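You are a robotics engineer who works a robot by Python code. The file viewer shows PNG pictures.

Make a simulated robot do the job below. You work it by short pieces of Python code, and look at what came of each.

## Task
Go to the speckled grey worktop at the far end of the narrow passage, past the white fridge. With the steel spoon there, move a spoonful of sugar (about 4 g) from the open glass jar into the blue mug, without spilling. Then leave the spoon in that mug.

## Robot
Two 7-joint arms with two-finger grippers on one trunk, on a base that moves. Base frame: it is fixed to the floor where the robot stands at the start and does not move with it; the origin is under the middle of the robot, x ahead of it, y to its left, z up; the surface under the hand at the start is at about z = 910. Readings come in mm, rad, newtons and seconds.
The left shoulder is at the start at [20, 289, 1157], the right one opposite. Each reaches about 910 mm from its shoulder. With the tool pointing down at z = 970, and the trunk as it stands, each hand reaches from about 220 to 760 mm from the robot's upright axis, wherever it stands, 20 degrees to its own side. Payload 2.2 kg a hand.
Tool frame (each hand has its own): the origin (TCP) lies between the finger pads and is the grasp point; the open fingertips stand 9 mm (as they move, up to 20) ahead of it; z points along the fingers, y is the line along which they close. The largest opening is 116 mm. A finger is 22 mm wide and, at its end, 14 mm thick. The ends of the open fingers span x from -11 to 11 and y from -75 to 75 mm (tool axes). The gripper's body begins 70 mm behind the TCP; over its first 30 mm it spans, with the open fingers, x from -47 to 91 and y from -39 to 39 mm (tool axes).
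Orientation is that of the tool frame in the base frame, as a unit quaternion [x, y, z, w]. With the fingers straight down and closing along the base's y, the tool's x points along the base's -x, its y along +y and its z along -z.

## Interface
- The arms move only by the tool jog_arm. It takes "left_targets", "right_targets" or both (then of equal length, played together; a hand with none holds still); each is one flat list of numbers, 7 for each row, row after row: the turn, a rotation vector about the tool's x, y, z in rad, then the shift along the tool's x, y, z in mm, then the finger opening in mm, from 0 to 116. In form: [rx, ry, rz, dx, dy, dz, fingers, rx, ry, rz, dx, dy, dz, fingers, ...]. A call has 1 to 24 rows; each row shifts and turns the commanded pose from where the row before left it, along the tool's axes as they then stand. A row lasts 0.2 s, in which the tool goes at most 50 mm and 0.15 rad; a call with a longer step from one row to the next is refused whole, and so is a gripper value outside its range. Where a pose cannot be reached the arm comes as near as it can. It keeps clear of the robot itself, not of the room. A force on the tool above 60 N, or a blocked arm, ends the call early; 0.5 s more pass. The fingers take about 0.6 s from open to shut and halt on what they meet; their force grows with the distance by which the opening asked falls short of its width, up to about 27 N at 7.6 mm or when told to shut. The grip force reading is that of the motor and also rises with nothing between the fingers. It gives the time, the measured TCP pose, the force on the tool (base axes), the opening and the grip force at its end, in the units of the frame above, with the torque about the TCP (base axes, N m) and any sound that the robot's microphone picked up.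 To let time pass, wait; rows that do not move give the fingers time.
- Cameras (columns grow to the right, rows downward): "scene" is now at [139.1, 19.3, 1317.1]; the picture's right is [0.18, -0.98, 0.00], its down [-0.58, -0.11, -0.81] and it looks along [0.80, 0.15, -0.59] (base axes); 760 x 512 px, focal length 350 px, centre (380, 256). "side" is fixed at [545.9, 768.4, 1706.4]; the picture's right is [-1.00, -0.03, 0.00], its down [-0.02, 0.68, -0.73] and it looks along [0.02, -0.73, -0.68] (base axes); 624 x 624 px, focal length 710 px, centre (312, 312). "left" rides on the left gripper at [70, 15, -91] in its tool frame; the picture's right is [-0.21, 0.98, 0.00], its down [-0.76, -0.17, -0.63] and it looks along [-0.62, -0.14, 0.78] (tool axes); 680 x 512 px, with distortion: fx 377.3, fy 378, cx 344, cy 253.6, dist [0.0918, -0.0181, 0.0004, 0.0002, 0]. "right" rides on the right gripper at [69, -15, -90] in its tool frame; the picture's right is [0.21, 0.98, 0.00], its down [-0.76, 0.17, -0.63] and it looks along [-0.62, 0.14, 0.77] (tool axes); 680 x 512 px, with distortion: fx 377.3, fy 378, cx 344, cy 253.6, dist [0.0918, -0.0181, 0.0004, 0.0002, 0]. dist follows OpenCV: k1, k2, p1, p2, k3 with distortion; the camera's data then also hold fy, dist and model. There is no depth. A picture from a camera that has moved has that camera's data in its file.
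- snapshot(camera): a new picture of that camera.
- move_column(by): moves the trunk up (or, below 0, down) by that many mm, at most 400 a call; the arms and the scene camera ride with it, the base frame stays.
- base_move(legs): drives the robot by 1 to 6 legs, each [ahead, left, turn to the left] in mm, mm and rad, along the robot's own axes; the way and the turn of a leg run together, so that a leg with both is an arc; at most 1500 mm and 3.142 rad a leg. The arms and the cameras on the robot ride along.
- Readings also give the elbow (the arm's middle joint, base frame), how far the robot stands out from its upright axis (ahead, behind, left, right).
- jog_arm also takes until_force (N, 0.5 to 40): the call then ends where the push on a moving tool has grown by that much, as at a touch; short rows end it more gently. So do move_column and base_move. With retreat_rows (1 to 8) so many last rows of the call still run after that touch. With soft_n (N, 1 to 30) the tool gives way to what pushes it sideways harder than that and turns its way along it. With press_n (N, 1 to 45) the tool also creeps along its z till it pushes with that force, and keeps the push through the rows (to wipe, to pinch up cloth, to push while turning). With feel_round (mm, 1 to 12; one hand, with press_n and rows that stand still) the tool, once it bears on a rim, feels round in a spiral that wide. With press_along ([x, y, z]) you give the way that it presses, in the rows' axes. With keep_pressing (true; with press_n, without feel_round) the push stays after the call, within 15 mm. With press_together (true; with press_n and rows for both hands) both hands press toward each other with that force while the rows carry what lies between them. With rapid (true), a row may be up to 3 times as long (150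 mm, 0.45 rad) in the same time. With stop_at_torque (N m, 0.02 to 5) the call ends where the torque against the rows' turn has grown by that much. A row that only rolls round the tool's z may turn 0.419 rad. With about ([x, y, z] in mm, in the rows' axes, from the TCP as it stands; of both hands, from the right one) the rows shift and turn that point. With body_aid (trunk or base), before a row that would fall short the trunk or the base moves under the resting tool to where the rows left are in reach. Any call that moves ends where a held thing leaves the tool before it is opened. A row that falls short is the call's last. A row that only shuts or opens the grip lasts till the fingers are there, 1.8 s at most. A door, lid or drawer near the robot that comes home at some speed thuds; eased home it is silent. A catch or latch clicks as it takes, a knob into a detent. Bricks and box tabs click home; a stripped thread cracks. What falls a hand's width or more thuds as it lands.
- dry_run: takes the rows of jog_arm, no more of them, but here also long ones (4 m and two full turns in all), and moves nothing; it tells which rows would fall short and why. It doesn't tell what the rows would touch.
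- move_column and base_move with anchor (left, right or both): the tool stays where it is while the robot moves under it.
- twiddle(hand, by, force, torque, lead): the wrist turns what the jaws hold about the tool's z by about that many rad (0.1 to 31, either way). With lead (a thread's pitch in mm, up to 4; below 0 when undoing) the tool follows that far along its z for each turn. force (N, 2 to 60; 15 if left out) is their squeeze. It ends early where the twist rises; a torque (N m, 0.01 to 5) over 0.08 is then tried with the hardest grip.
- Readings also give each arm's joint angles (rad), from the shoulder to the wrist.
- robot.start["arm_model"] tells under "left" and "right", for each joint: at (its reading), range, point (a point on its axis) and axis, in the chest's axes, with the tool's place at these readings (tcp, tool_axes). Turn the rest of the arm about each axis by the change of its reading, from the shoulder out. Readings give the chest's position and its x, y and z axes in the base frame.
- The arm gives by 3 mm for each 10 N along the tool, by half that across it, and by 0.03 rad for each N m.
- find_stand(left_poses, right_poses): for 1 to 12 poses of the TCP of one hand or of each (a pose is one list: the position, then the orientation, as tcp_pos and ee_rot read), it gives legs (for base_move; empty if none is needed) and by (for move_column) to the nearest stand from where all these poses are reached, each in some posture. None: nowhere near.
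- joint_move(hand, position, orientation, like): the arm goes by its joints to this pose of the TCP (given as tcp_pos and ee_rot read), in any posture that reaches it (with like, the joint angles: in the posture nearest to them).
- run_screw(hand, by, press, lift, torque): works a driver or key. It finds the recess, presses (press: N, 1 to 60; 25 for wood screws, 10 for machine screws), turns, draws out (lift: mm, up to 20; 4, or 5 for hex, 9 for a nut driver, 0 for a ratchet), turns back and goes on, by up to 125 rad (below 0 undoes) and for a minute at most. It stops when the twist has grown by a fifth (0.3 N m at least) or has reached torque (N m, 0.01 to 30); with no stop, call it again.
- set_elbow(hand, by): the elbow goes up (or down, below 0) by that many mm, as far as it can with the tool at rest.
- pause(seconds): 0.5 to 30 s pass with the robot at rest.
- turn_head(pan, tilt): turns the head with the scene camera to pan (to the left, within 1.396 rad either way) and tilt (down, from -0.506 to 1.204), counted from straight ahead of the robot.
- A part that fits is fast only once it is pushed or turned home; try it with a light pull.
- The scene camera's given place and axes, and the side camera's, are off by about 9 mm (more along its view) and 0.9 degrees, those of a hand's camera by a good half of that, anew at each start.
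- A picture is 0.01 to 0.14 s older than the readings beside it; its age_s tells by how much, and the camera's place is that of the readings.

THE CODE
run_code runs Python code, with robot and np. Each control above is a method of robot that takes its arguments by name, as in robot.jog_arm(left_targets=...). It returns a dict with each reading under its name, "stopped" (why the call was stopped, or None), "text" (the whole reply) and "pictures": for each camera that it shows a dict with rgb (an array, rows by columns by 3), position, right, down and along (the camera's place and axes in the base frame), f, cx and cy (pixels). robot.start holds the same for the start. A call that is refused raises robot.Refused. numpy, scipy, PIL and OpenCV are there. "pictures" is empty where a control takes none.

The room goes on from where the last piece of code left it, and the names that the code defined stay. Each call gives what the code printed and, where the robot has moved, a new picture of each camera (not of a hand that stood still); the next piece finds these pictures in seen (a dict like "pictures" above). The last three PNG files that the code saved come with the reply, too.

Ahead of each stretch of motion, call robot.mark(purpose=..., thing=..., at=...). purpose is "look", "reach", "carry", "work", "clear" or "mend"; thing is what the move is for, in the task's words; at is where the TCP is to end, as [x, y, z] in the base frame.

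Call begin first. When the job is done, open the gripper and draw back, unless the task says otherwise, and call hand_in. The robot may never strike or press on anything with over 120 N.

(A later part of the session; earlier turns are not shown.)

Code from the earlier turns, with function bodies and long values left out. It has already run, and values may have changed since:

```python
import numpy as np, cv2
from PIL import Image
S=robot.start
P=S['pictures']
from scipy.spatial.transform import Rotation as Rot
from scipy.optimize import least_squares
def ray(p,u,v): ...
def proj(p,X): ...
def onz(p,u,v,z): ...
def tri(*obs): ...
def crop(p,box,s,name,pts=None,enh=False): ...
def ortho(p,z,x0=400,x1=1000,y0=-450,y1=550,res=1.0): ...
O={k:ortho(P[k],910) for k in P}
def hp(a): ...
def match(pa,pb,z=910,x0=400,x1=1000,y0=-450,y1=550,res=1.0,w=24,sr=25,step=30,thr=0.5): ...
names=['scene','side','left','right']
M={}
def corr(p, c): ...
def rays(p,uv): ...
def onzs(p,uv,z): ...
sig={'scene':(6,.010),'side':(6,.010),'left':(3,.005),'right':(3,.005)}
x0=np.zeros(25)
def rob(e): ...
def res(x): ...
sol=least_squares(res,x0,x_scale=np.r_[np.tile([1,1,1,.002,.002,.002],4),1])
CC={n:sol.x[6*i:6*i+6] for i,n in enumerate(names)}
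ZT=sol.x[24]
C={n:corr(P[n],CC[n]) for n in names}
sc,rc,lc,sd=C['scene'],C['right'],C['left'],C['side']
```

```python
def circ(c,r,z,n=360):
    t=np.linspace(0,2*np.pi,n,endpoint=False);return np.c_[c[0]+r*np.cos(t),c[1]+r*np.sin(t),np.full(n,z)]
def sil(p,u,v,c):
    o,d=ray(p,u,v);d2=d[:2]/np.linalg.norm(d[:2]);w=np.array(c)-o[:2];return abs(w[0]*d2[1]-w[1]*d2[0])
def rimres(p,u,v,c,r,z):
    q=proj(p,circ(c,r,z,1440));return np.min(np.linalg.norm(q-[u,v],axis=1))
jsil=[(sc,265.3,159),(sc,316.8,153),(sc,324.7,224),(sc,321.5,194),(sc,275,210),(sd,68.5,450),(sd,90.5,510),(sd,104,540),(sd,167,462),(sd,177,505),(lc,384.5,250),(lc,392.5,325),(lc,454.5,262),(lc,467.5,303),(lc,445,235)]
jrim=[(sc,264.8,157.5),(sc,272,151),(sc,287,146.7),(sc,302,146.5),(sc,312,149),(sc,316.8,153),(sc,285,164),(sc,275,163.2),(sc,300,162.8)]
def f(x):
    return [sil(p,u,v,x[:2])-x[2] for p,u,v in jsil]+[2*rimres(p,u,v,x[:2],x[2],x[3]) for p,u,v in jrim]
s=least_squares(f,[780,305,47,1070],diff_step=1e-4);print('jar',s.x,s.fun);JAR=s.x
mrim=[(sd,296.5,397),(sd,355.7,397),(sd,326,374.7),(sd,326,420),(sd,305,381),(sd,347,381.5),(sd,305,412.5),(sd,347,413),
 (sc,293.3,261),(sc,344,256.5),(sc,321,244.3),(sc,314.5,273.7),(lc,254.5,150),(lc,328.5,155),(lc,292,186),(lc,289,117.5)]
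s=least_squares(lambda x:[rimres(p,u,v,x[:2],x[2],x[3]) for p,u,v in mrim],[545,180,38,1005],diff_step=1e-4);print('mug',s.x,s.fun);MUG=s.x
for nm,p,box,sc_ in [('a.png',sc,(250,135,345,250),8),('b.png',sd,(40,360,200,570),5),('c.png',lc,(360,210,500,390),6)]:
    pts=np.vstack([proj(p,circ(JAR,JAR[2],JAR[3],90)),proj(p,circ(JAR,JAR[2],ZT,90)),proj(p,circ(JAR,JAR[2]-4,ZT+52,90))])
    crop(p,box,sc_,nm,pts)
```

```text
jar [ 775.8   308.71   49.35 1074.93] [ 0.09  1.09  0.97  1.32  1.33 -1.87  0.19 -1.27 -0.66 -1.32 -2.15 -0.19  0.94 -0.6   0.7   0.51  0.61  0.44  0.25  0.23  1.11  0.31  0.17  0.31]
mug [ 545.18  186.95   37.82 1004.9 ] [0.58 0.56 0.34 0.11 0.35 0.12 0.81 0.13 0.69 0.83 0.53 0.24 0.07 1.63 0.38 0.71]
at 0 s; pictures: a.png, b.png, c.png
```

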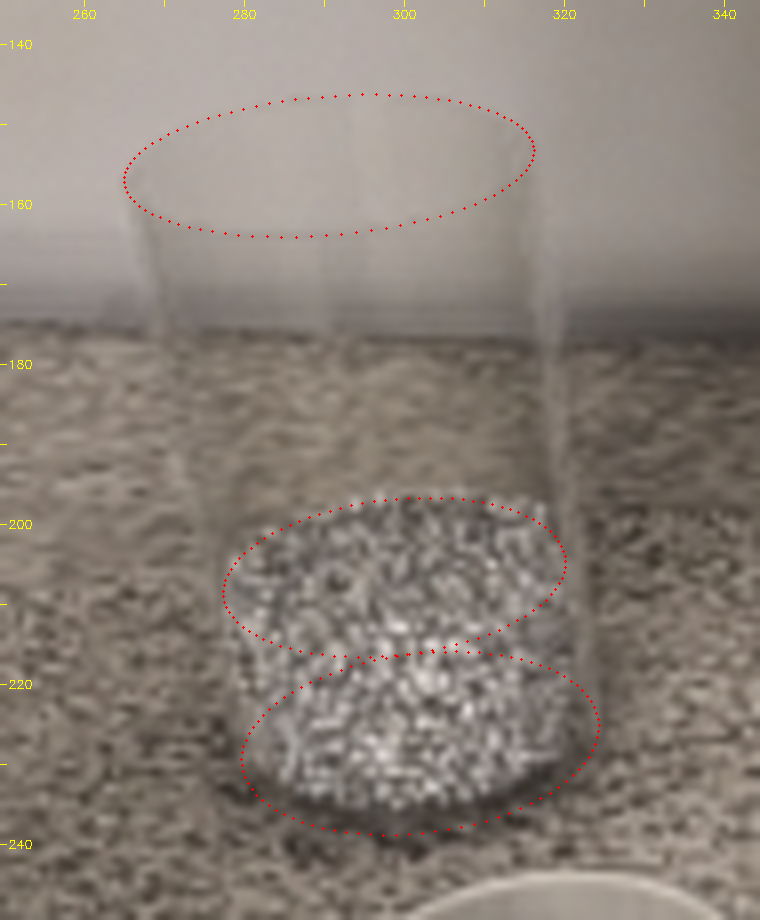

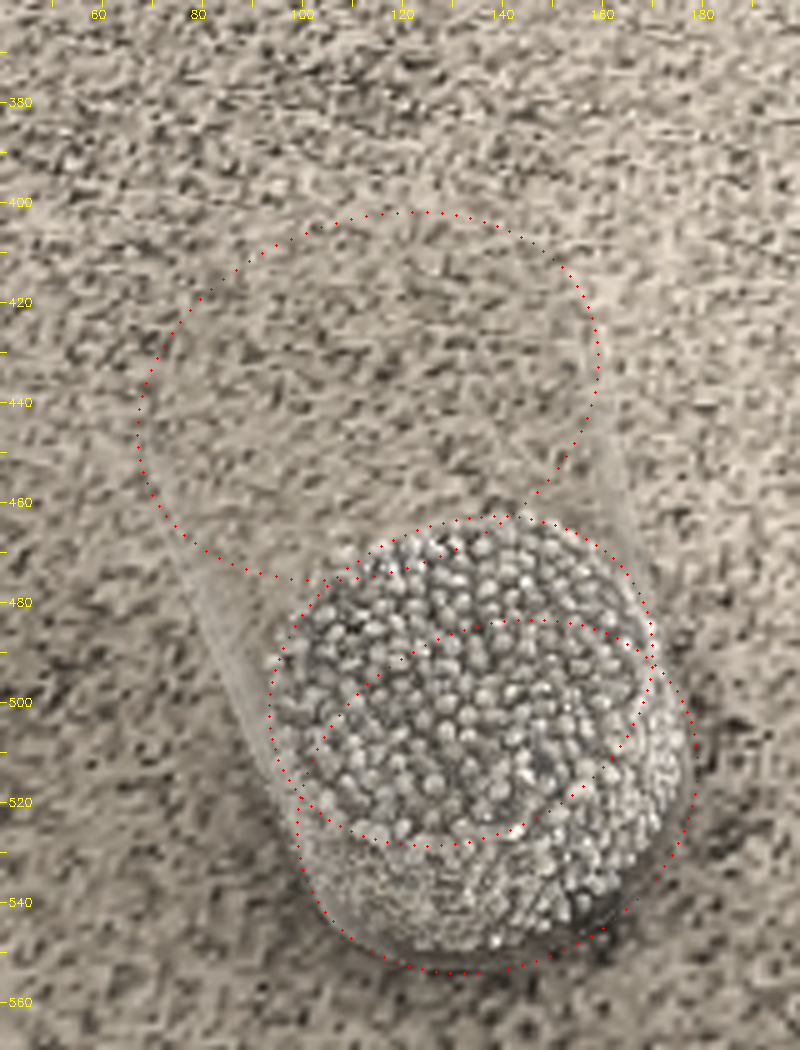

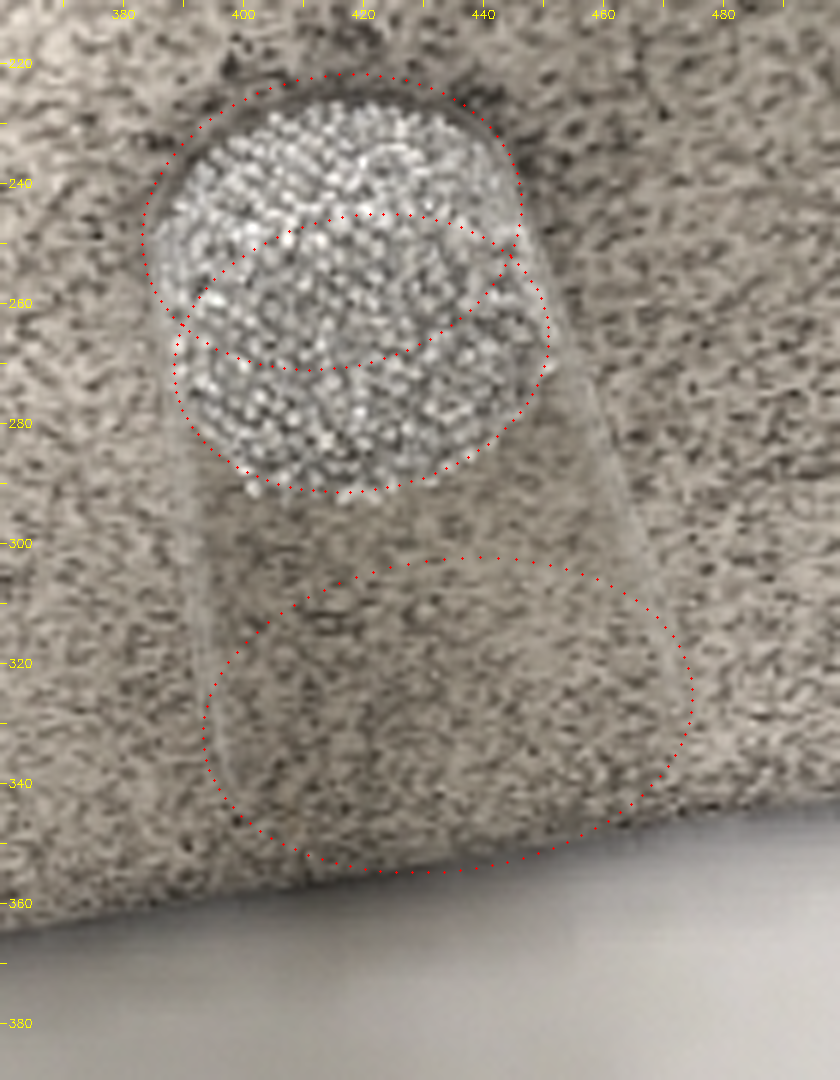

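```python
print('front edge',onz(sd,352,152,ZT),onz(sd,398,430,ZT),onz(sd,428,620,ZT))
print('back corners',onz(sc,68,169,ZT),onz(sc,648,187,ZT),onz(sd,61,157,ZT))
print('lid',onz(sc,160,222,ZT+15),'white mug rim',tri((sc,586,220),(sd,221.5,201),(rc,154,269)))
print('wheel front',onz(sd,430,520,50),onz(sd,440,550,100),onz(sd,452,495,200),onz(sd,500,480,250))
print('knobs',tri((sc,473,412),(rc,353,5)))
print('plinth',onz(sc,36,486,100),onz(sc,190,504,100))
AM=S['arm_model']
def fk(h,q,full=False):
    m=AM[h];R=np.eye(3);t=np.zeros(3);pts=[];axs=[]
    for i in range(7):
        p=np.array(m['point'][i]);a=np.array(m['axis'][i]);a=a/np.linalg.norm(a)
        pts.append(R@p+t);axs.append(R@a)
        Ri=Rot.from_rotvec(a*(q[i]-m['at'][i])).as_matrix()
        t=t+R@(p-Ri@p);R=R@Ri
    T=R@np.array(m['tcp'])+t;Rt=R@np.array(m['tool_axes']).T
    return (T,Rt,np.array(pts),np.array(axs)) if full else (T,Rt)
for h in('left','right'):
    T,R=fk(h,S[h+'_joint angles']);print(h,np.array(S['chest axes']).T@T+S['chest position'],S[h+'_tcp_pos'])
crop(sd,(360,0,580,340),3,'a.png')
crop(sc,(460,0,740,140),4,'b.png')
crop(lc,(160,290,250,360),10,'c.png')
```

```text
front edge [ 497.3  -575.84  909.34] [443.79 164.71 909.34] [426.37 428.08 909.34]
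back corners [ 984.44 1131.21  909.34] [1125.82 -545.7   909.34] [1118.74 -541.94  909.34]
lid [721.27 617.47 924.34] white mug rim (array([ 731.  , -246.64, 1004.91]), [0.9, 0.4, 1.0])
wheel front [ 269.96 -204.8    50.  ] [261.58 -94.46 100.  ] [ 235.13 -185.18  200.  ] [ 126.09 -197.36  250.  ]
knobs (array([459.53, -70.52, 797.27]), [1.0, 1.0])
plinth [ 414.04 1161.65  100.  ] [449.91 657.96 100.  ]
left [ 454.94  264.02 1293.47] [458.2, 265.9, 1289.7]
right [ 461.89  -86.53 1250.68] [465.8, -85.8, 1249.1]
at 0 s; pictures: a.png, b.png, c.png
```

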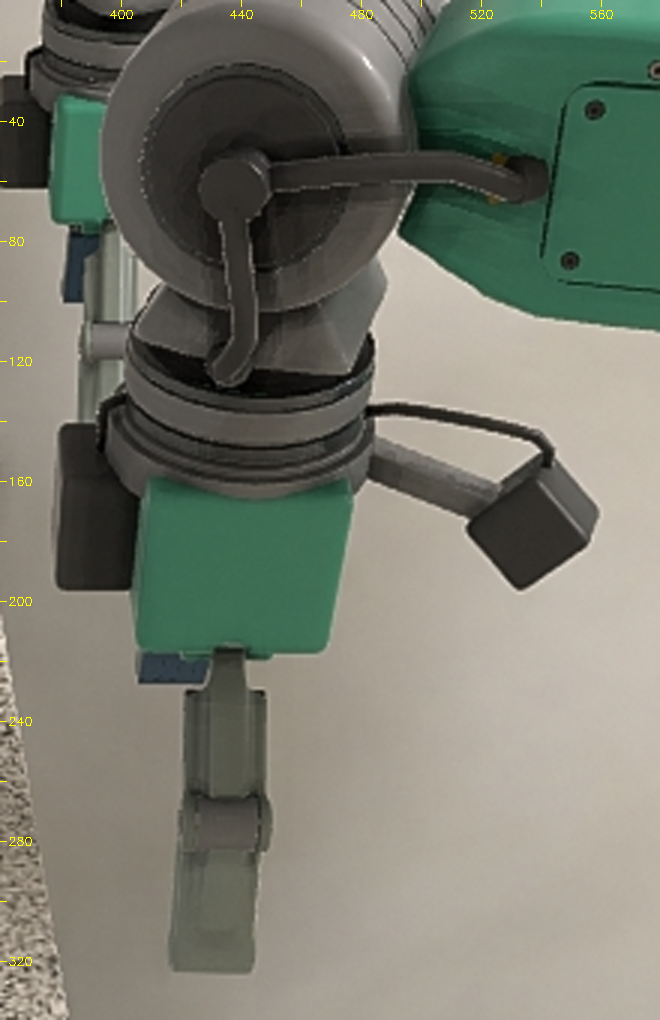

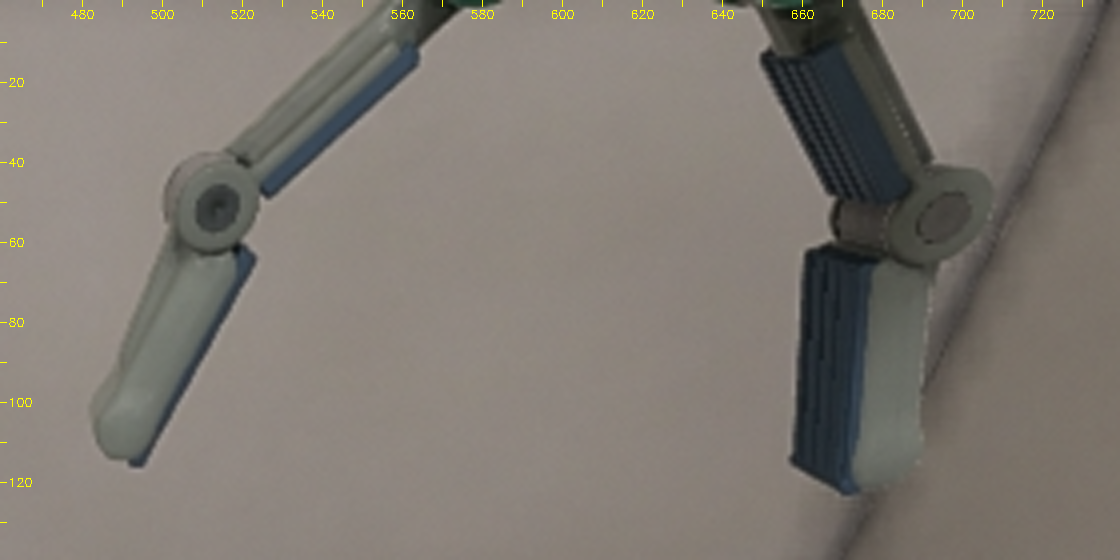

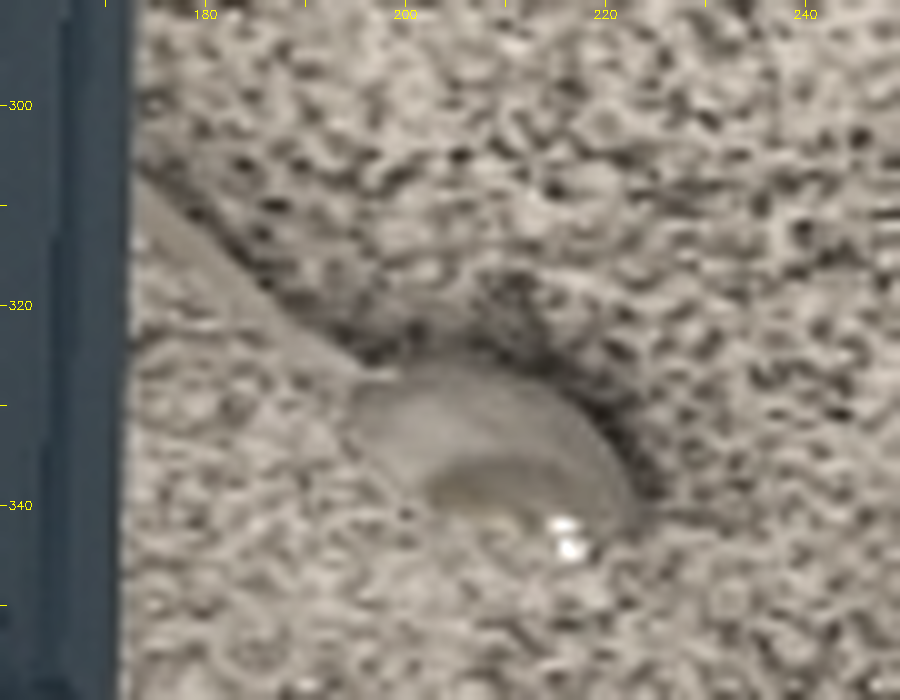

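```python
def snap(cam,n=1):
    ps=[robot.snapshot(camera=cam)['pictures'][cam] for _ in range(n)]
    p=dict(ps[-1]);p['rgb']=np.mean([q['rgb'].astype(float) for q in ps],0).round().astype(np.uint8)
    return corr(p,CC[cam])
sd=snap('side',6);rc=snap('right',6);sc=snap('scene',4)
print(sd['position'],rc['position'])
crop(sd,(90,268,150,315),16,'a.png')
crop(sd,(145,262,215,300),14,'b.png')
crop(rc,(240,235,310,342),10,'c.png')
```

```text
[ 544.36  773.55 1705.15] [ 395.89  -99.08 1336.41]
at 0 s; pictures: a.png, b.png, c.png
```

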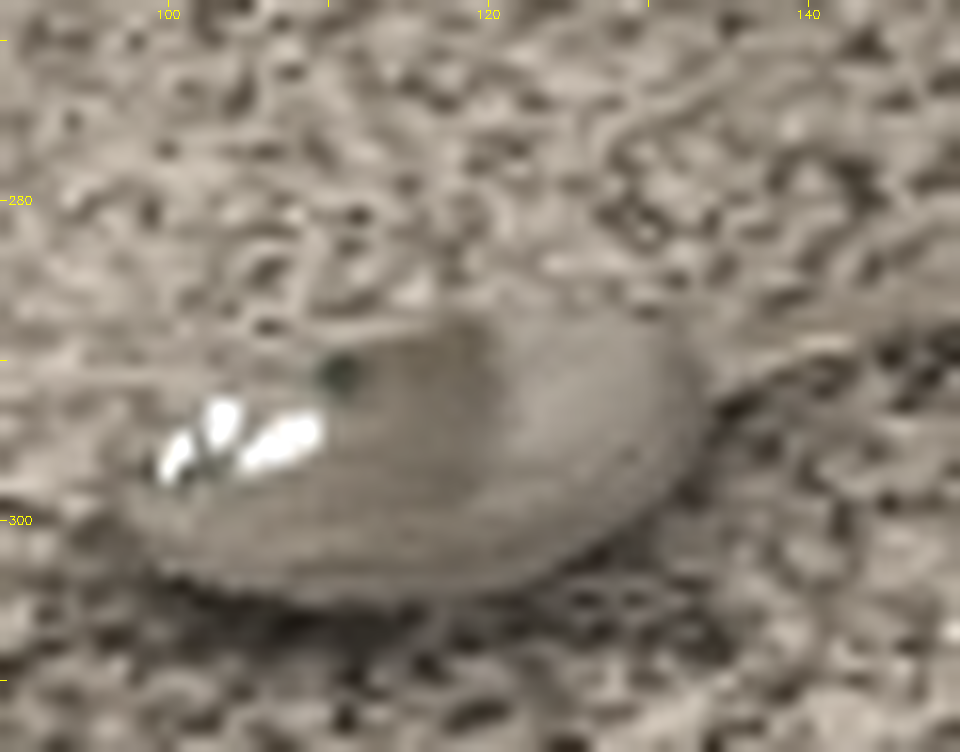

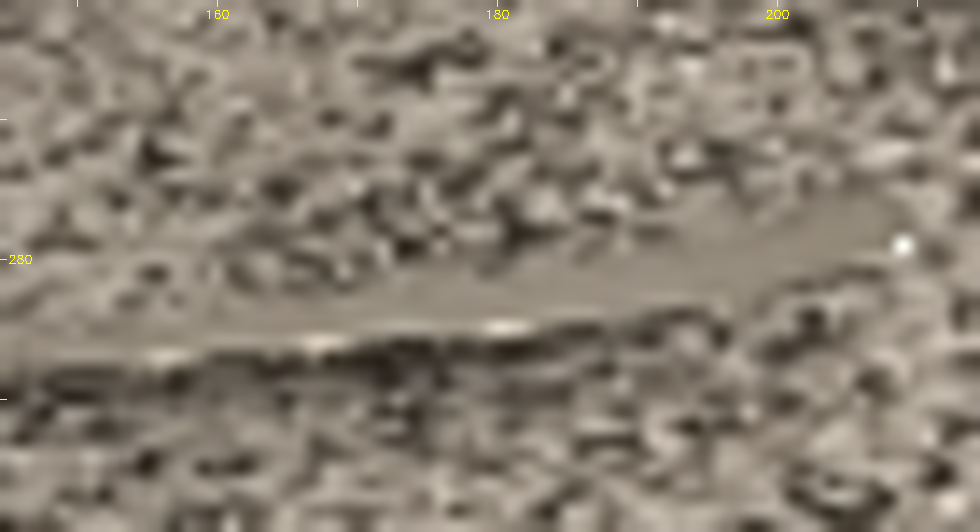

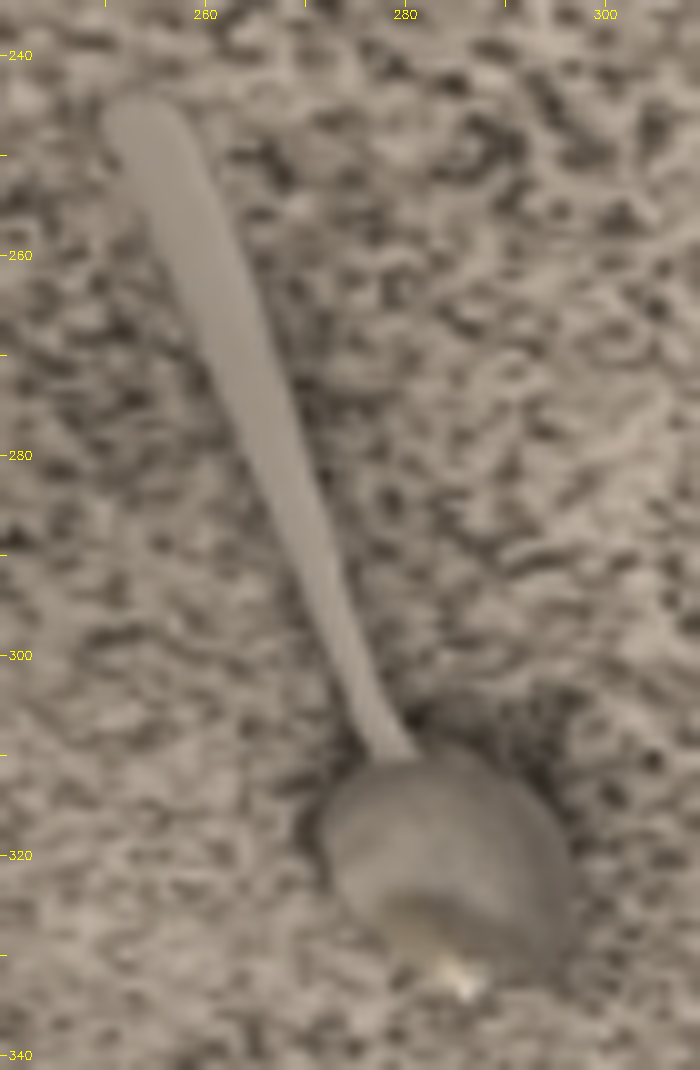

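```python
bowl=[(sd,97,298.5),(sd,100,303),(sd,106,305),(sd,113,305.5),(sd,120,304.5),(sd,127,301.3),(sd,132,297),(sd,133.3,293),(sd,131,288.3),(sd,124,287),(sd,117,287.5),(sd,110,289.3),(sd,103,292.3),
(rc,271.5,317),(rc,274,312.5),(rc,284,308.7),(rc,290,311),(rc,295,317),(rc,297.3,324),(rc,296,331),(rc,292,333.5),(rc,286,334),(rc,279,329.5),(rc,273.5,324),
(lc,194,330.5),(lc,204,325),(lc,212,326.5),(lc,220,332.5),(lc,224,340),(lc,217,345.5),(lc,208,342.5),(lc,200,338),
(sc,472,209),(sc,476,214),(sc,483,216),(sc,492,213),(sc,488,206),(sc,478,203.3)]
def ell(x,n=720):
    R=Rot.from_euler('ZYX',x[3:6]).as_matrix();t=np.linspace(0,2*np.pi,n)
    return x[:3]+np.c_[x[6]*np.cos(t),x[7]*np.sin(t),0*t]@R.T
s=least_squares(lambda x:[np.min(np.linalg.norm(proj(p,ell(x))-[u,v],axis=1)) for p,u,v in bowl],[894,-89,924,.39,0.01,0.01,30,19],x_scale=[1,1,1,.03,.03,.03,1,1])
print(s.x,np.degrees(s.x[3:6]),s.fun)
E=s.x
# handle centre line
rcl=[(253.5,245),(256,251),(259.8,260),(263.5,270),(267.5,280),(271.3,290),(274.7,300),(278,308)]
sdl=[(208.5,277.5),(200,279.2),(190,281.2),(180,282.8),(170,284),(160,285),(150,286),(141,287.8),(135,290.5)]
sdl=np.array(sdl)
for u,v in rcl:
    best=min(((tri((rc,u,v),(sd,a,np.interp(a,sdl[::-1,0],sdl[::-1,1]))),a) for a in np.arange(133,212,.25)),key=lambda t:t[0][1][0])
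    print(best)
for v,a,b in[(248,250,258.7),(260,255,264.3),(280,264.3,270.7),(300,272.5,277)]:
    A=onz(rc,a,v,915);B=onz(rc,b,v,915);print(v,abs((B-A)@[-np.sin(.39),np.cos(.39),0]))
```

```text
[894.08 -88.37 922.47   0.52  -0.07  -0.13  30.    19.19] [29.72 -3.85 -7.46] [0.52 0.39 0.35 0.15 0.5  0.15 0.24 0.7  0.41 0.02 0.21 0.34 0.1  0.45 0.48 0.32 0.6  0.1  0.36 0.19 0.11 0.09 0.91 0.02 0.35 0.01 0.81 0.23 0.16 0.4  0.78
 0.58 0.58 0.29 1.19 0.68 1.44 0.33]
((array([ 750.09, -151.27,  912.01]), [0.0, 0.0]), np.float64(208.5))
((array([ 759.77, -146.98,  912.78]), [0.0, 0.0]), np.float64(202.5))
((array([ 774.57, -140.26,  914.11]), [0.0, 0.0]), np.float64(193.25))
((array([ 792.11, -133.33,  915.41]), [0.1, 0.1]), np.float64(182.25))
((array([ 807.82, -125.45,  919.04]), [0.0, 0.0]), np.float64(172.0))
((array([ 824.03, -117.66,  922.94]), [0.0, 0.0]), np.float64(161.25))
((array([ 841.01, -110.22,  926.65]), [0.0, 0.0]), np.float64(150.0))
((array([ 859.44, -103.27,  925.62]), [0.0, 0.0]), np.float64(138.25))
248 12.045495591590827
260 13.233006869982276
280 9.53938067961307
300 7.035977151335329
at 0 s; pictures: none, as the robot has not moved
```

```python
D=np.radians
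def hdir(az): return np.array([np.cos(D(az)),np.sin(D(az)),0.])
Z=np.array([0,0,1.])
def toolR(az,fwd,flip=False):
    # fwd: tilt of the fingers from straight down toward azimuth az (deg)
    s=hdir(az);y=np.cross(Z,s);z=np.sin(D(fwd))*s-np.cos(D(fwd))*Z
    if flip: y=-y
    return np.c_[np.cross(y,z),y,z]
def ik(h,T,R,q0,base,dz=0,it=200):
    Rb=Rot.from_euler('z',base[2]).as_matrix();c=np.array([base[0],base[1],0])+Rb@[3.6,-.6,0]+[0,0,1155.5+dz]
    T=Rb.T@(T-c);R=Rb.T@R;q=np.array(q0,float);rg=np.array(AM[h]['range']);mid=rg.mean(1);hw=(rg[:,1]-rg[:,0])/2
    for i in range(it):
        t,r,pts,axs=fk(h,q,True)
        e=np.r_[(T-t)/300,Rot.from_matrix(R@r.T).as_rotvec()]
        J=np.r_[np.cross(axs,t-pts).T/300,axs.T]
        Ji=J.T@np.linalg.inv(J@J.T+1e-3*np.eye(6))
        dq=Ji@e+(np.eye(7)-np.linalg.pinv(J)@J)@(-0.1*((q-mid)/hw)**5)*(i<it-15)
        dq*=min(1,.2/np.abs(dq).max());q=np.clip(q+dq,rg[:,0],rg[:,1])
    t,r,pts,axs=fk(h,q,True)
    return q,np.linalg.norm(T-t),pts@Rb.T+c
psi=70;sh=hdir(psi);ax=hdir(psi-90)
G0=np.array([JAR[0],JAR[1],ZT+100]);RL0=toolR(psi-90,78,True)
G1=G0+25*Z-40*sh;Rt=Rot.from_rotvec(ax*D(35)).as_matrix();print('jar axis',Rt@Z,sh)
keysR={'grasp':(np.array([770,-143,930]),toolR(23.5,8)),
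 'dip':(G1-75*sh+65*Z,toolR(psi,8-43)),'lift':(G1-90*sh+50*Z,toolR(psi,8-22)),'out':(G1-230*sh+120*Z,toolR(psi,8)),
 'mug':(np.r_[MUG[:2],1055]-60*sh,toolR(psi,8-52))}
keysL={'pre':(G0-110*RL0[:,2],RL0),'grip':(G0,RL0),'tilt':(G1,Rt@RL0)}
for base in[(100,230,D(20)),(100,280,D(15)),(120,300,D(8))]:
    print(base)
    for h,K in(('right',keysR),('left',keysL)):
        q=S[h+'_joint angles']
        for k,(T,R) in K.items():
            q,e,pts=ik(h,T,R,q,base);print(' ',h,k,q,round(e,1),'elbow',pts[3].round(),'wrist',pts[5].round())
```

```text
jar axis [-0.2  -0.54  0.82] [0.34 0.94 0.  ]
(100, 230, np.float64(0.3490658503988659))
  right grasp [ 2.45  0.69 -0.14  1.57 -0.54 -0.66 -0.25] 0.0 elbow [ 487. -188. 1352.] wrist [ 743. -155. 1136.]
  right dip [ 2.12 -0.11  0.27  0.8  -0.52 -1.84 -0.6 ] 0.0 elbow [ 505.  120. 1320.] wrist [ 777.  312. 1269.]
  right lift [ 2.29  0.18  0.52  1.22 -0.64 -1.45 -0.41] 0.0 elbow [ 507.   15. 1373.] wrist [ 749.  234. 1286.]
  right out [ 2.39  0.95  1.03  1.73 -1.08 -1.52 -0.2 ] 0.0 elbow [ 475. -241. 1316.] wrist [ 674.   28. 1360.]
  right mug [ 2.42  0.14  0.6   1.86 -0.65 -1.6   0.02] 0.0 elbow [ 472.   21. 1413.] wrist [ 574.  266. 1204.]
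  left pre [1.48 0.32 1.45 1.82 0.05 0.8  1.55] 0.0 elbow [ 323.  708. 1121.] wrist [ 484.  415. 1075.]
  left grip [1.44 0.07 1.46 1.34 0.05 0.58 1.52] 0.0 elbow [ 362.  626. 1106.] wrist [ 585.  378. 1052.]
  left tilt [ 1.54 -0.03  1.37  1.38  0.05  0.82  1.07] 0.0 elbow [ 376.  590. 1139.] wrist [ 563.  317. 1070.]
(100, 280, np.float64(0.2617993877991494))
  right grasp [ 2.35  0.78  0.07  1.42 -0.69 -0.8  -0.25] 0.0 elbow [ 461. -187. 1317.] wrist [ 743. -155. 1136.]
  right dip [ 2.12 -0.12  0.3   0.8  -0.57 -1.82 -0.66] 0.0 elbow [ 492.  138. 1319.] wrist [ 777.  312. 1269.]
  right lift [ 2.27  0.17  0.53  1.2  -0.65 -1.45 -0.49] 0.0 elbow [ 489.   35. 1370.] wrist [ 749.  234. 1286.]
  right out [ 2.39  0.91  0.98  1.65 -1.05 -1.5  -0.35] 0.0 elbow [ 437. -211. 1324.] wrist [ 674.   28. 1360.]
  right mug [ 2.44  0.14  0.58  1.88 -0.71 -1.58 -0.06] 0.0 elbow [ 448.   37. 1417.] wrist [ 574.  266. 1204.]
  left pre [1.48 0.3  1.44 1.86 0.04 0.95 1.58] 0.0 elbow [ 368.  729. 1122.] wrist [ 484.  415. 1075.]
  left grip [1.44 0.08 1.45 1.38 0.04 0.7  1.56] 0.0 elbow [ 395.  652. 1106.] wrist [ 585.  378. 1053.]
  left tilt [ 1.53 -0.05  1.37  1.38  0.06  0.93  1.07] 0.0 elbow [ 407.  609. 1137.] wrist [ 563.  317. 1070.]
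(120, 300, np.float64(0.13962634015954636))
  right grasp [ 2.22  0.71  0.23  1.33 -0.7  -0.85 -0.28] 0.0 elbow [ 452. -180. 1303.] wrist [ 743. -155. 1136.]
  right dip [ 2.08 -0.19  0.41  0.73 -0.65 -1.86 -0.68] 0.0 elbow [ 489.  140. 1305.] wrist [ 777.  312. 1269.]
  right lift [ 2.22  0.1   0.64  1.14 -0.7  -1.49 -0.51] 0.0 elbow [ 483.   38. 1359.] wrist [ 749.  234. 1286.]
  right out [ 2.37  0.78  0.96  1.6  -0.97 -1.45 -0.44] 0.0 elbow [ 417. -191. 1343.] wrist [ 674.   28. 1360.]
  right mug [ 2.41  0.09  0.66  1.86 -0.75 -1.6  -0.08] 0.0 elbow [ 439.   37. 1413.] wrist [ 574.  266. 1204.]
  left pre [1.49 0.39 1.42 2.01 0.02 1.13 1.62] 0.0 elbow [ 428.  744. 1125.] wrist [ 484.  415. 1075.]
  left grip [1.45 0.21 1.44 1.58 0.02 0.88 1.6 ] 0.0 elbow [ 449.  682. 1109.] wrist [ 585.  378. 1053.]
  left tilt [1.57 0.06 1.32 1.56 0.08 1.1  1.14] 0.0 elbow [ 463.  629. 1152.] wrist [ 563.  317. 1070.]
at 0 s; pictures: none, as the robot has not moved
```

```python
robot.mark(purpose="look",thing="floor to the left, beside the worktop",at=list(S['left_tcp_pos']))
r=robot.turn_head(pan=1.3,tilt=0.8)
print(r['text'])
```

```text
time: 1.8
left_tcp_pos: [458.3, 265.8, 1289.4]
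left_ee_rot: [0.0, 1.0, -0.001, -0.001]
left_contact_force: [-0.9, 0.7, 0.2]
left_moment: [0.0, -0.01, 0.04]
left_width: 114.2
left_finger_force: 0.0
left_joint angles: [2.896, 0.258, 0.382, 1.501, -0.326, -1.501, 0.351]
left_elbow: [132.4, 368.7, 1493.0]
right_tcp_pos: [465.4, -85.8, 1248.7]
right_ee_rot: [0.0, 1.0, -0.001, -0.001]
right_contact_force: [-0.3, -0.2, -0.5]
right_moment: [-0.04, 0.0, 0.0]
right_width: 114.8
right_finger_force: 0.1
right_joint angles: [2.794, -0.058, 0.515, 1.422, -0.124, -1.389, 0.527]
right_elbow: [168.6, -253.3, 1490.5]
trunk travel left (down, up): [-300.0, 190.0]
robot x, y, heading: [0.1, 1.8, -0.001]
stands out: [519.0, 274.0, 445.0, 349.0]
chest position: [3.6, 1.3, 1155.5]
chest axes: [[1.0, 0.0, -0.0033], [0.0, 1.0, -0.0013], [0.0033, 0.0013, 1.0]]
head pan, tilt: [1.3, 0.799]
at 2 s; pictures: scene, side
```

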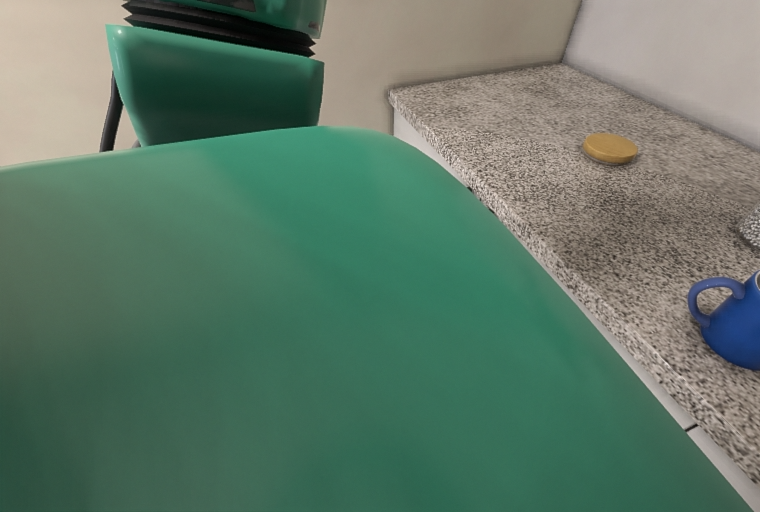

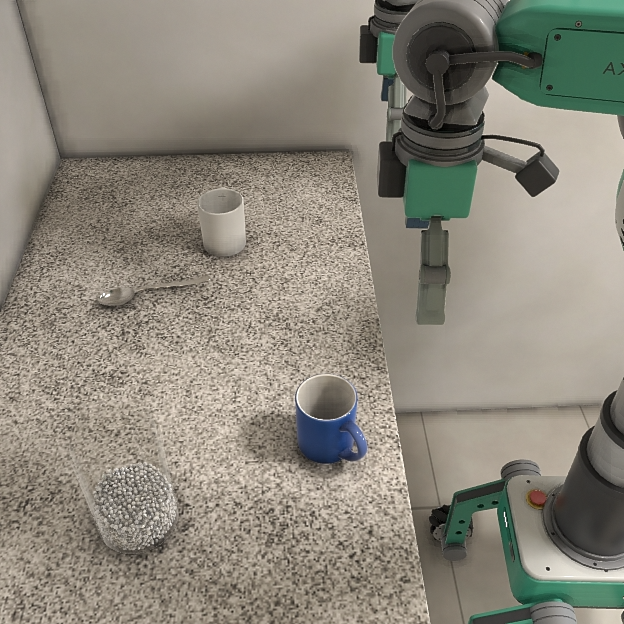

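```python
last=r
def pose(h,r=None):
    r=r or last
    return np.array(r[h+'_tcp_pos'],float),Rot.from_quat(r[h+'_ee_rot']).as_matrix()
def torows(p0,R0,seq):
    out=[]
    for p,R,w in seq:
        out+=list(Rot.from_matrix(R0.T@R).as_rotvec())+list(R0.T@(p-p0))+[float(w)];p0,R0=p,R
    return [float(x) for x in out]
def emu(base,dz):
    Rb=Rot.from_euler('z',base[2]).as_matrix();c=np.array([base[0],base[1]-1.8,dz])
    return lambda T,R:(Rb.T@(T-c),Rb.T@R)
def keys(psi,shift=40,al=35):
    sh=hdir(psi);ax=hdir(psi-90)
    G0=np.array([JAR[0],JAR[1],ZT+100]);RL0=toolR(psi-90,78,True)
    G1=G0+25*Z-shift*sh;Rt=Rot.from_rotvec(ax*D(al)).as_matrix()
    pl,Rl=pose('left');pr,Rr=pose('right')
    g=(np.array([770,-143,930]),toolR(23.5,8))
    KR=[g,g,(g[0]+150*Z,g[1]),(G1-170*sh+170*Z,toolR(psi,8-40)),(G1-75*sh+65*Z,toolR(psi,8-48)),(G1-90*sh+50*Z,toolR(psi,8-22)),(G1-230*sh+120*Z,toolR(psi,8))]
    KR+=[KR[-1]]*2+[(np.r_[MUG[:2],1040]-140*sh,toolR(psi,8)),(np.r_[MUG[:2],1055]-60*sh,toolR(psi,8-52))]
    half=toolR(psi-90,45)@Rot.from_euler('z',1.5).as_matrix()
    pre=(G0-110*RL0[:,2],RL0)
    KL=[(G0-150*RL0[:,2]+100*Z,half),pre,(G0,RL0)]+[(G1,Rt@RL0)]*4+[(G0,RL0)]+[(pre[0]+80*sh,RL0)]*3
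    return KL,KR
for base,dz,psi in[((100,290,D(12)),60,75),((100,290,D(12)),0,75)]:
    e=emu(base,dz);KL,KR=keys(psi)
    d=robot.dry_run(left_targets=torows(*pose('left'),[e(*k)+(114,) for k in KL]),right_targets=torows(*pose('right'),[e(*k)+(30,) for k in KR]))
    print(d['text'])
```

```text
left hand would fall short: row 2, 3, 4, 5, 6, 7, 8, 9, 10, 11 (row 2: joint 5 at its end (1 is at the shoulder); short by 15.0 mm and 0.227 rad; another posture of the arm reaches the last pose; with body_aid the robot looks for a place from which the rows are in reach)
left hand would fall short: row 2, 3, 4, 8, 9, 10, 11 (row 2: the arm would meet the robot's body; short by 9.0 mm and 0.122 rad; another posture of the arm reaches the last pose; with body_aid the robot looks for a place from which the rows are in reach)
at 2 s; pictures: scene, side
```

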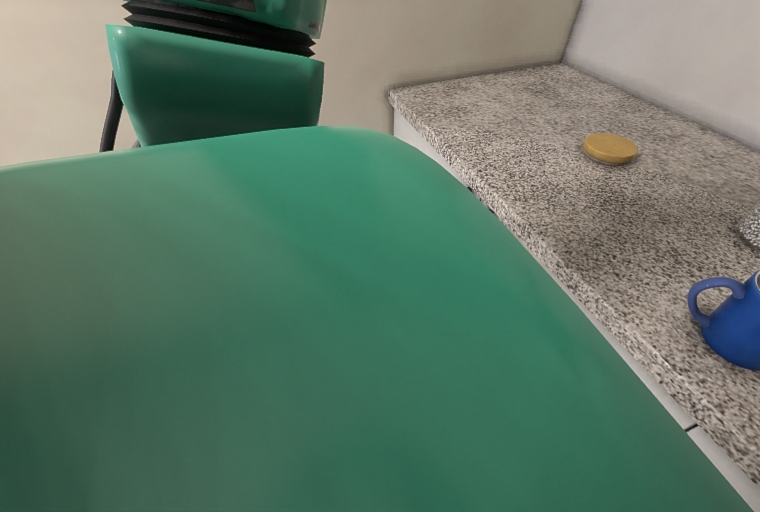

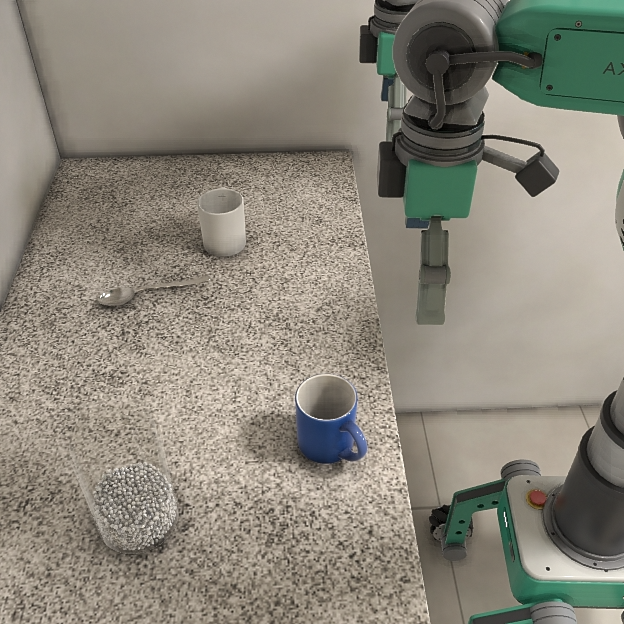

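```python
for base,dz,psi in[((100,290,D(12)),40,75)]:
  for roll in(-1.5,-2.2,-0.8):
    for fw in(30,60):
      e=emu(base,dz);KL,KR=keys(psi)
      KL[0]=(KL[0][0],toolR(psi-90,fw)@Rot.from_euler('z',roll).as_matrix())
      d=robot.dry_run(left_targets=torows(*pose('left'),[e(*k)+(114,) for k in KL]),right_targets=torows(*pose('right'),[e(*k)+(30,) for k in KR]))
      print(roll,fw,d['text'])
print(d.keys())
```

```text
-1.5 30 every row is in reach
-1.5 60 every row is in reach
-2.2 30 left hand would fall short: row 2, 3, 4, 5, 6, 7, 8, 9, 10, 11 (row 2: the arm would meet the robot's body; short by 83.0 mm and 0.89 rad; another posture of the arm reaches the last pose; with body_aid the robot looks for a place from which the rows are in reach)
right hand would fall short: row 11 (row 11: the arm would meet the other arm; short by 7.0 mm and 0.087 rad; another posture of the arm reaches the last pose; with body_aid the robot looks for a place from which the rows are in reach)
-2.2 60 every row is in reach
-0.8 30 every row is in reach
-0.8 60 every row is in reach
dict_keys(['stopped', 'text', 'every row is in reach', 'pictures'])
at 2 s; pictures: scene, side
```

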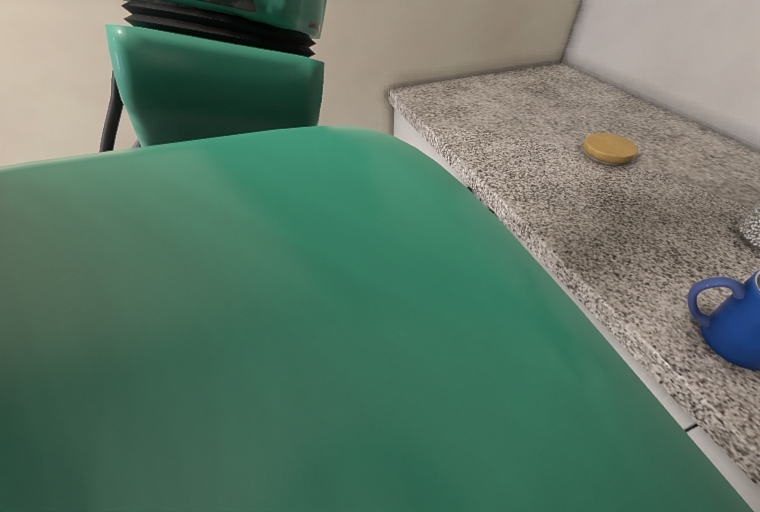

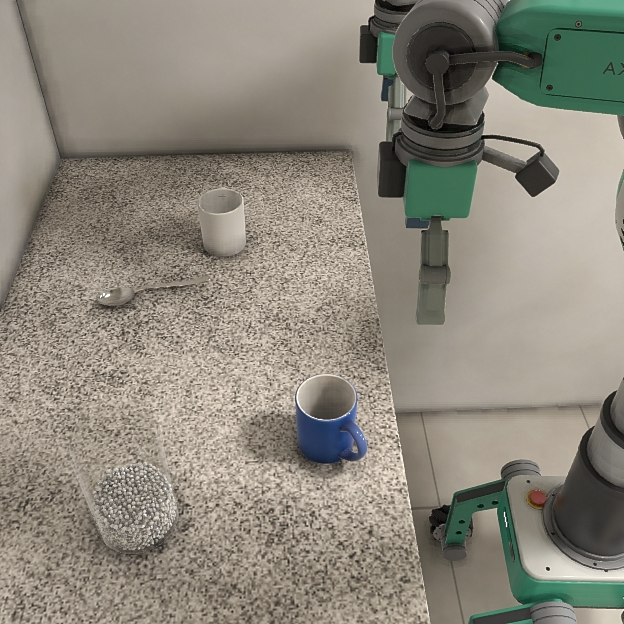

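```python
e=emu((100,290,D(12)),0);KL,KR=keys(75)
KL[0]=(KL[0][0],toolR(-15,50)@Rot.from_euler('z',-1.4).as_matrix())
d=robot.dry_run(left_targets=torows(*pose('left'),[e(*k)+(114,) for k in KL]),right_targets=torows(*pose('right'),[e(*k)+(30,) for k in KR]))
print(d['text'])
Rb=Rot.from_euler('z',D(12)).as_matrix()
robot.mark(purpose="reach",thing="speckled grey worktop with the steel spoon and the glass jar",at=[float(x) for x in Rb@(pose('right')[0]-[0,1.8,0])+[100,290,0]])
robot.turn_head(pan=-0.4,tilt=0.55)
last=robot.base_move(legs=[[129,276,float(D(12))]])
print(last['text'])
```

```text
left hand would fall short: row 2, 3, 4, 5, 6, 7, 8, 9, 10, 11 (row 2: joint 5, 7 at its end (1 is at the shoulder); short by 49.0 mm and 0.75 rad; another posture of the arm reaches the last pose; with body_aid the robot looks for a place from which the rows are in reach)
time: 6.6
left_tcp_pos: [491.9, 647.5, 1290.1]
left_ee_rot: [-0.104, 0.995, -0.002, -0.001]
left_contact_force: [-0.5, 1.0, 0.0]
left_moment: [-0.05, -0.04, 0.03]
left_width: 114.2
left_finger_force: 0.2
left_joint angles: [2.897, 0.26, 0.382, 1.503, -0.328, -1.501, 0.349]
left_elbow: [151.3, 681.7, 1493.8]
right_tcp_pos: [572.6, 305.3, 1248.2]
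right_ee_rot: [-0.105, 0.995, -0.002, 0.0]
right_contact_force: [-0.1, 0.7, 0.3]
right_moment: [0.0, -0.04, -0.03]
right_width: 114.8
right_finger_force: 0.0
right_joint angles: [2.794, -0.061, 0.515, 1.417, -0.122, -1.391, 0.527]
right_elbow: [317.0, 79.3, 1488.7]
trunk travel left (down, up): [-300.0, 190.0]
robot x, y, heading: [99.9, 288.9, 0.207]
stands out: [519.0, 305.0, 447.0, 348.0]
chest position: [101.2, 293.1, 1155.3]
chest axes: [[0.9781, 0.2083, -0.0032], [-0.2083, 0.9781, -0.002], [0.0027, 0.0026, 1.0]]
head pan, tilt: [-0.398, 0.548]
at 7 s; pictures: scene, right, left, side
```

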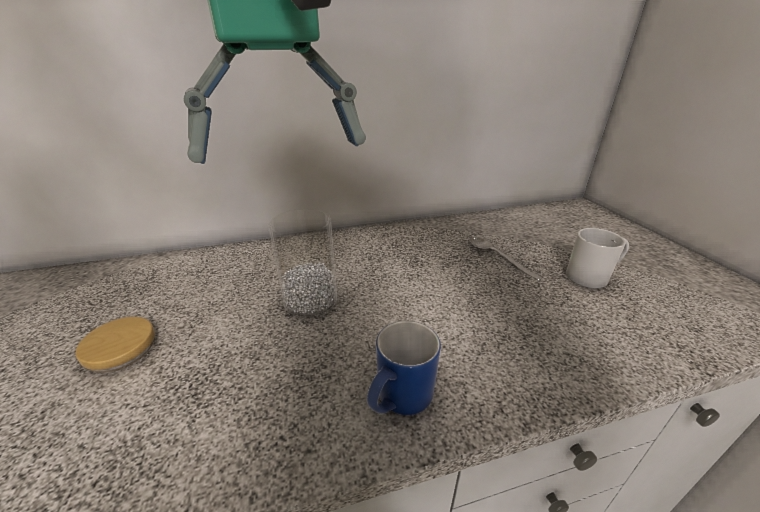

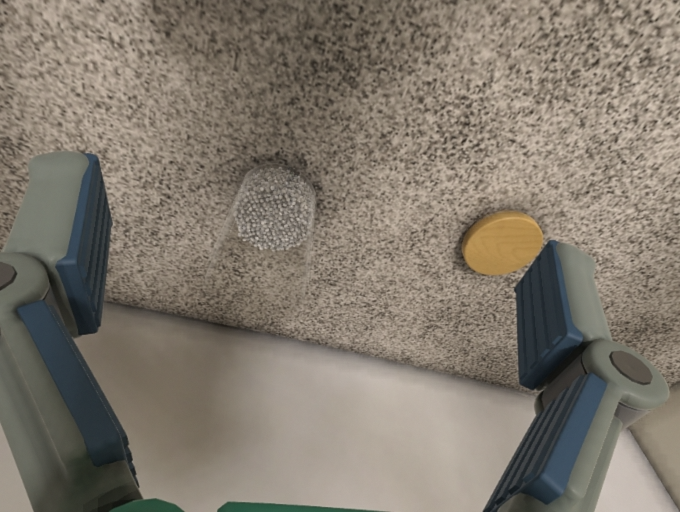

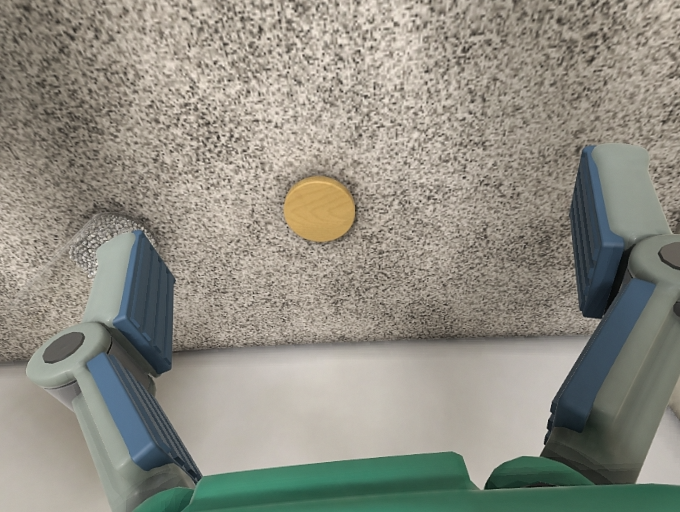

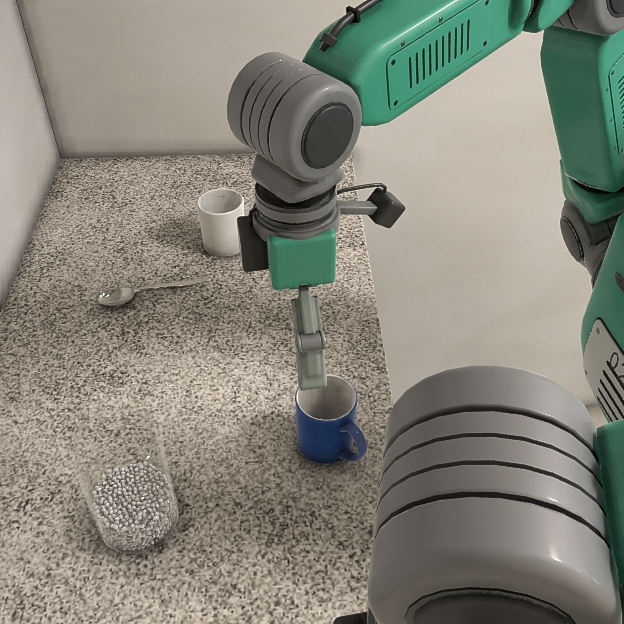

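```python
Q={k:corr(seen[k],CC[k]) for k in seen}
crop(Q['side'],(225,170,415,400),4,'a.png')
crop(C['right'],(100,190,225,305),7,'b.png')
crop(C['side'],(185,178,260,265),9,'c.png')
p,R=pose('right')
def intool(cam,u,v,axis,val,p,R):
    o,d=ray(cam,u,v);o=R.T@(o-p);d=R.T@d
    return o+d*(val-o[axis])/d[axis]
for uv in[(292,0),(296,8),(329,7),(331,0)]:print(uv,intool(Q['scene'],*uv,0,80,p,R))
for uv in[(213,0),(218,42),(315,42),(318,10)]:print(uv,intool(Q['scene'],*uv,0,22,p,R))
pl,Rl=pose('left',S)
for uv in[(515,176),(533,196),(559,172),(541,152)]:print('leftcam',uv,intool(C['side'],*uv,1,25,pl,Rl))
for uv in[(379,141),(379,195),(403,195),(405,216),(469,216)]:print('leftbody',uv,intool(C['side'],*uv,1,25,pl,Rl))
# check the cameras after the drive
for k in('right','left','scene'):
    m=match(C['side'],Q[k],ZT,x0=450,x1=1000,y0=-400,y1=550)
    dd=onzs(Q[k],m[:,2:],ZT)-onzs(C['side'],m[:,:2],ZT);print(k,len(m),np.median(dd,0),dd.std(0))
```

```text
(292, 0) [ 80.    -4.89 -97.21]
(296, 8) [ 80.    -6.71 -93.47]
(329, 7) [ 80.   -26.76 -94.36]
(331, 0) [ 80.   -28.29 -97.82]
(213, 0) [  22.     35.13 -100.49]
(218, 42) [ 22.    37.56 -76.76]
(315, 42) [ 22.   -31.36 -76.26]
(318, 10) [ 22.   -35.75 -96.36]
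leftcam (515, 176) [  59.07   25.   -111.3 ]
leftcam (533, 196) [ 76.96  25.   -92.87]
leftcam (559, 172) [  92.37   25.   -115.39]
leftcam (541, 152) [  74.66   25.   -132.84]
leftbody (379, 141) [ -49.2    25.   -140.73]
leftbody (379, 195) [-46.21  25.   -91.99]
leftbody (403, 195) [-26.93  25.   -92.27]
leftbody (405, 216) [-23.55  25.   -71.7 ]
leftbody (469, 216) [ 28.9   25.   -72.55]
right 127 [-0.13 -1.84  0.  ] [2.87 2.91 0.  ]
left 98 [-1.35 -1.28  0.  ] [4.09 4.   0.  ]
scene 335 [-1.39  1.1   0.  ] [0.21 0.17 0.  ]
at 7 s; pictures: a.png, b.png, c.png
```

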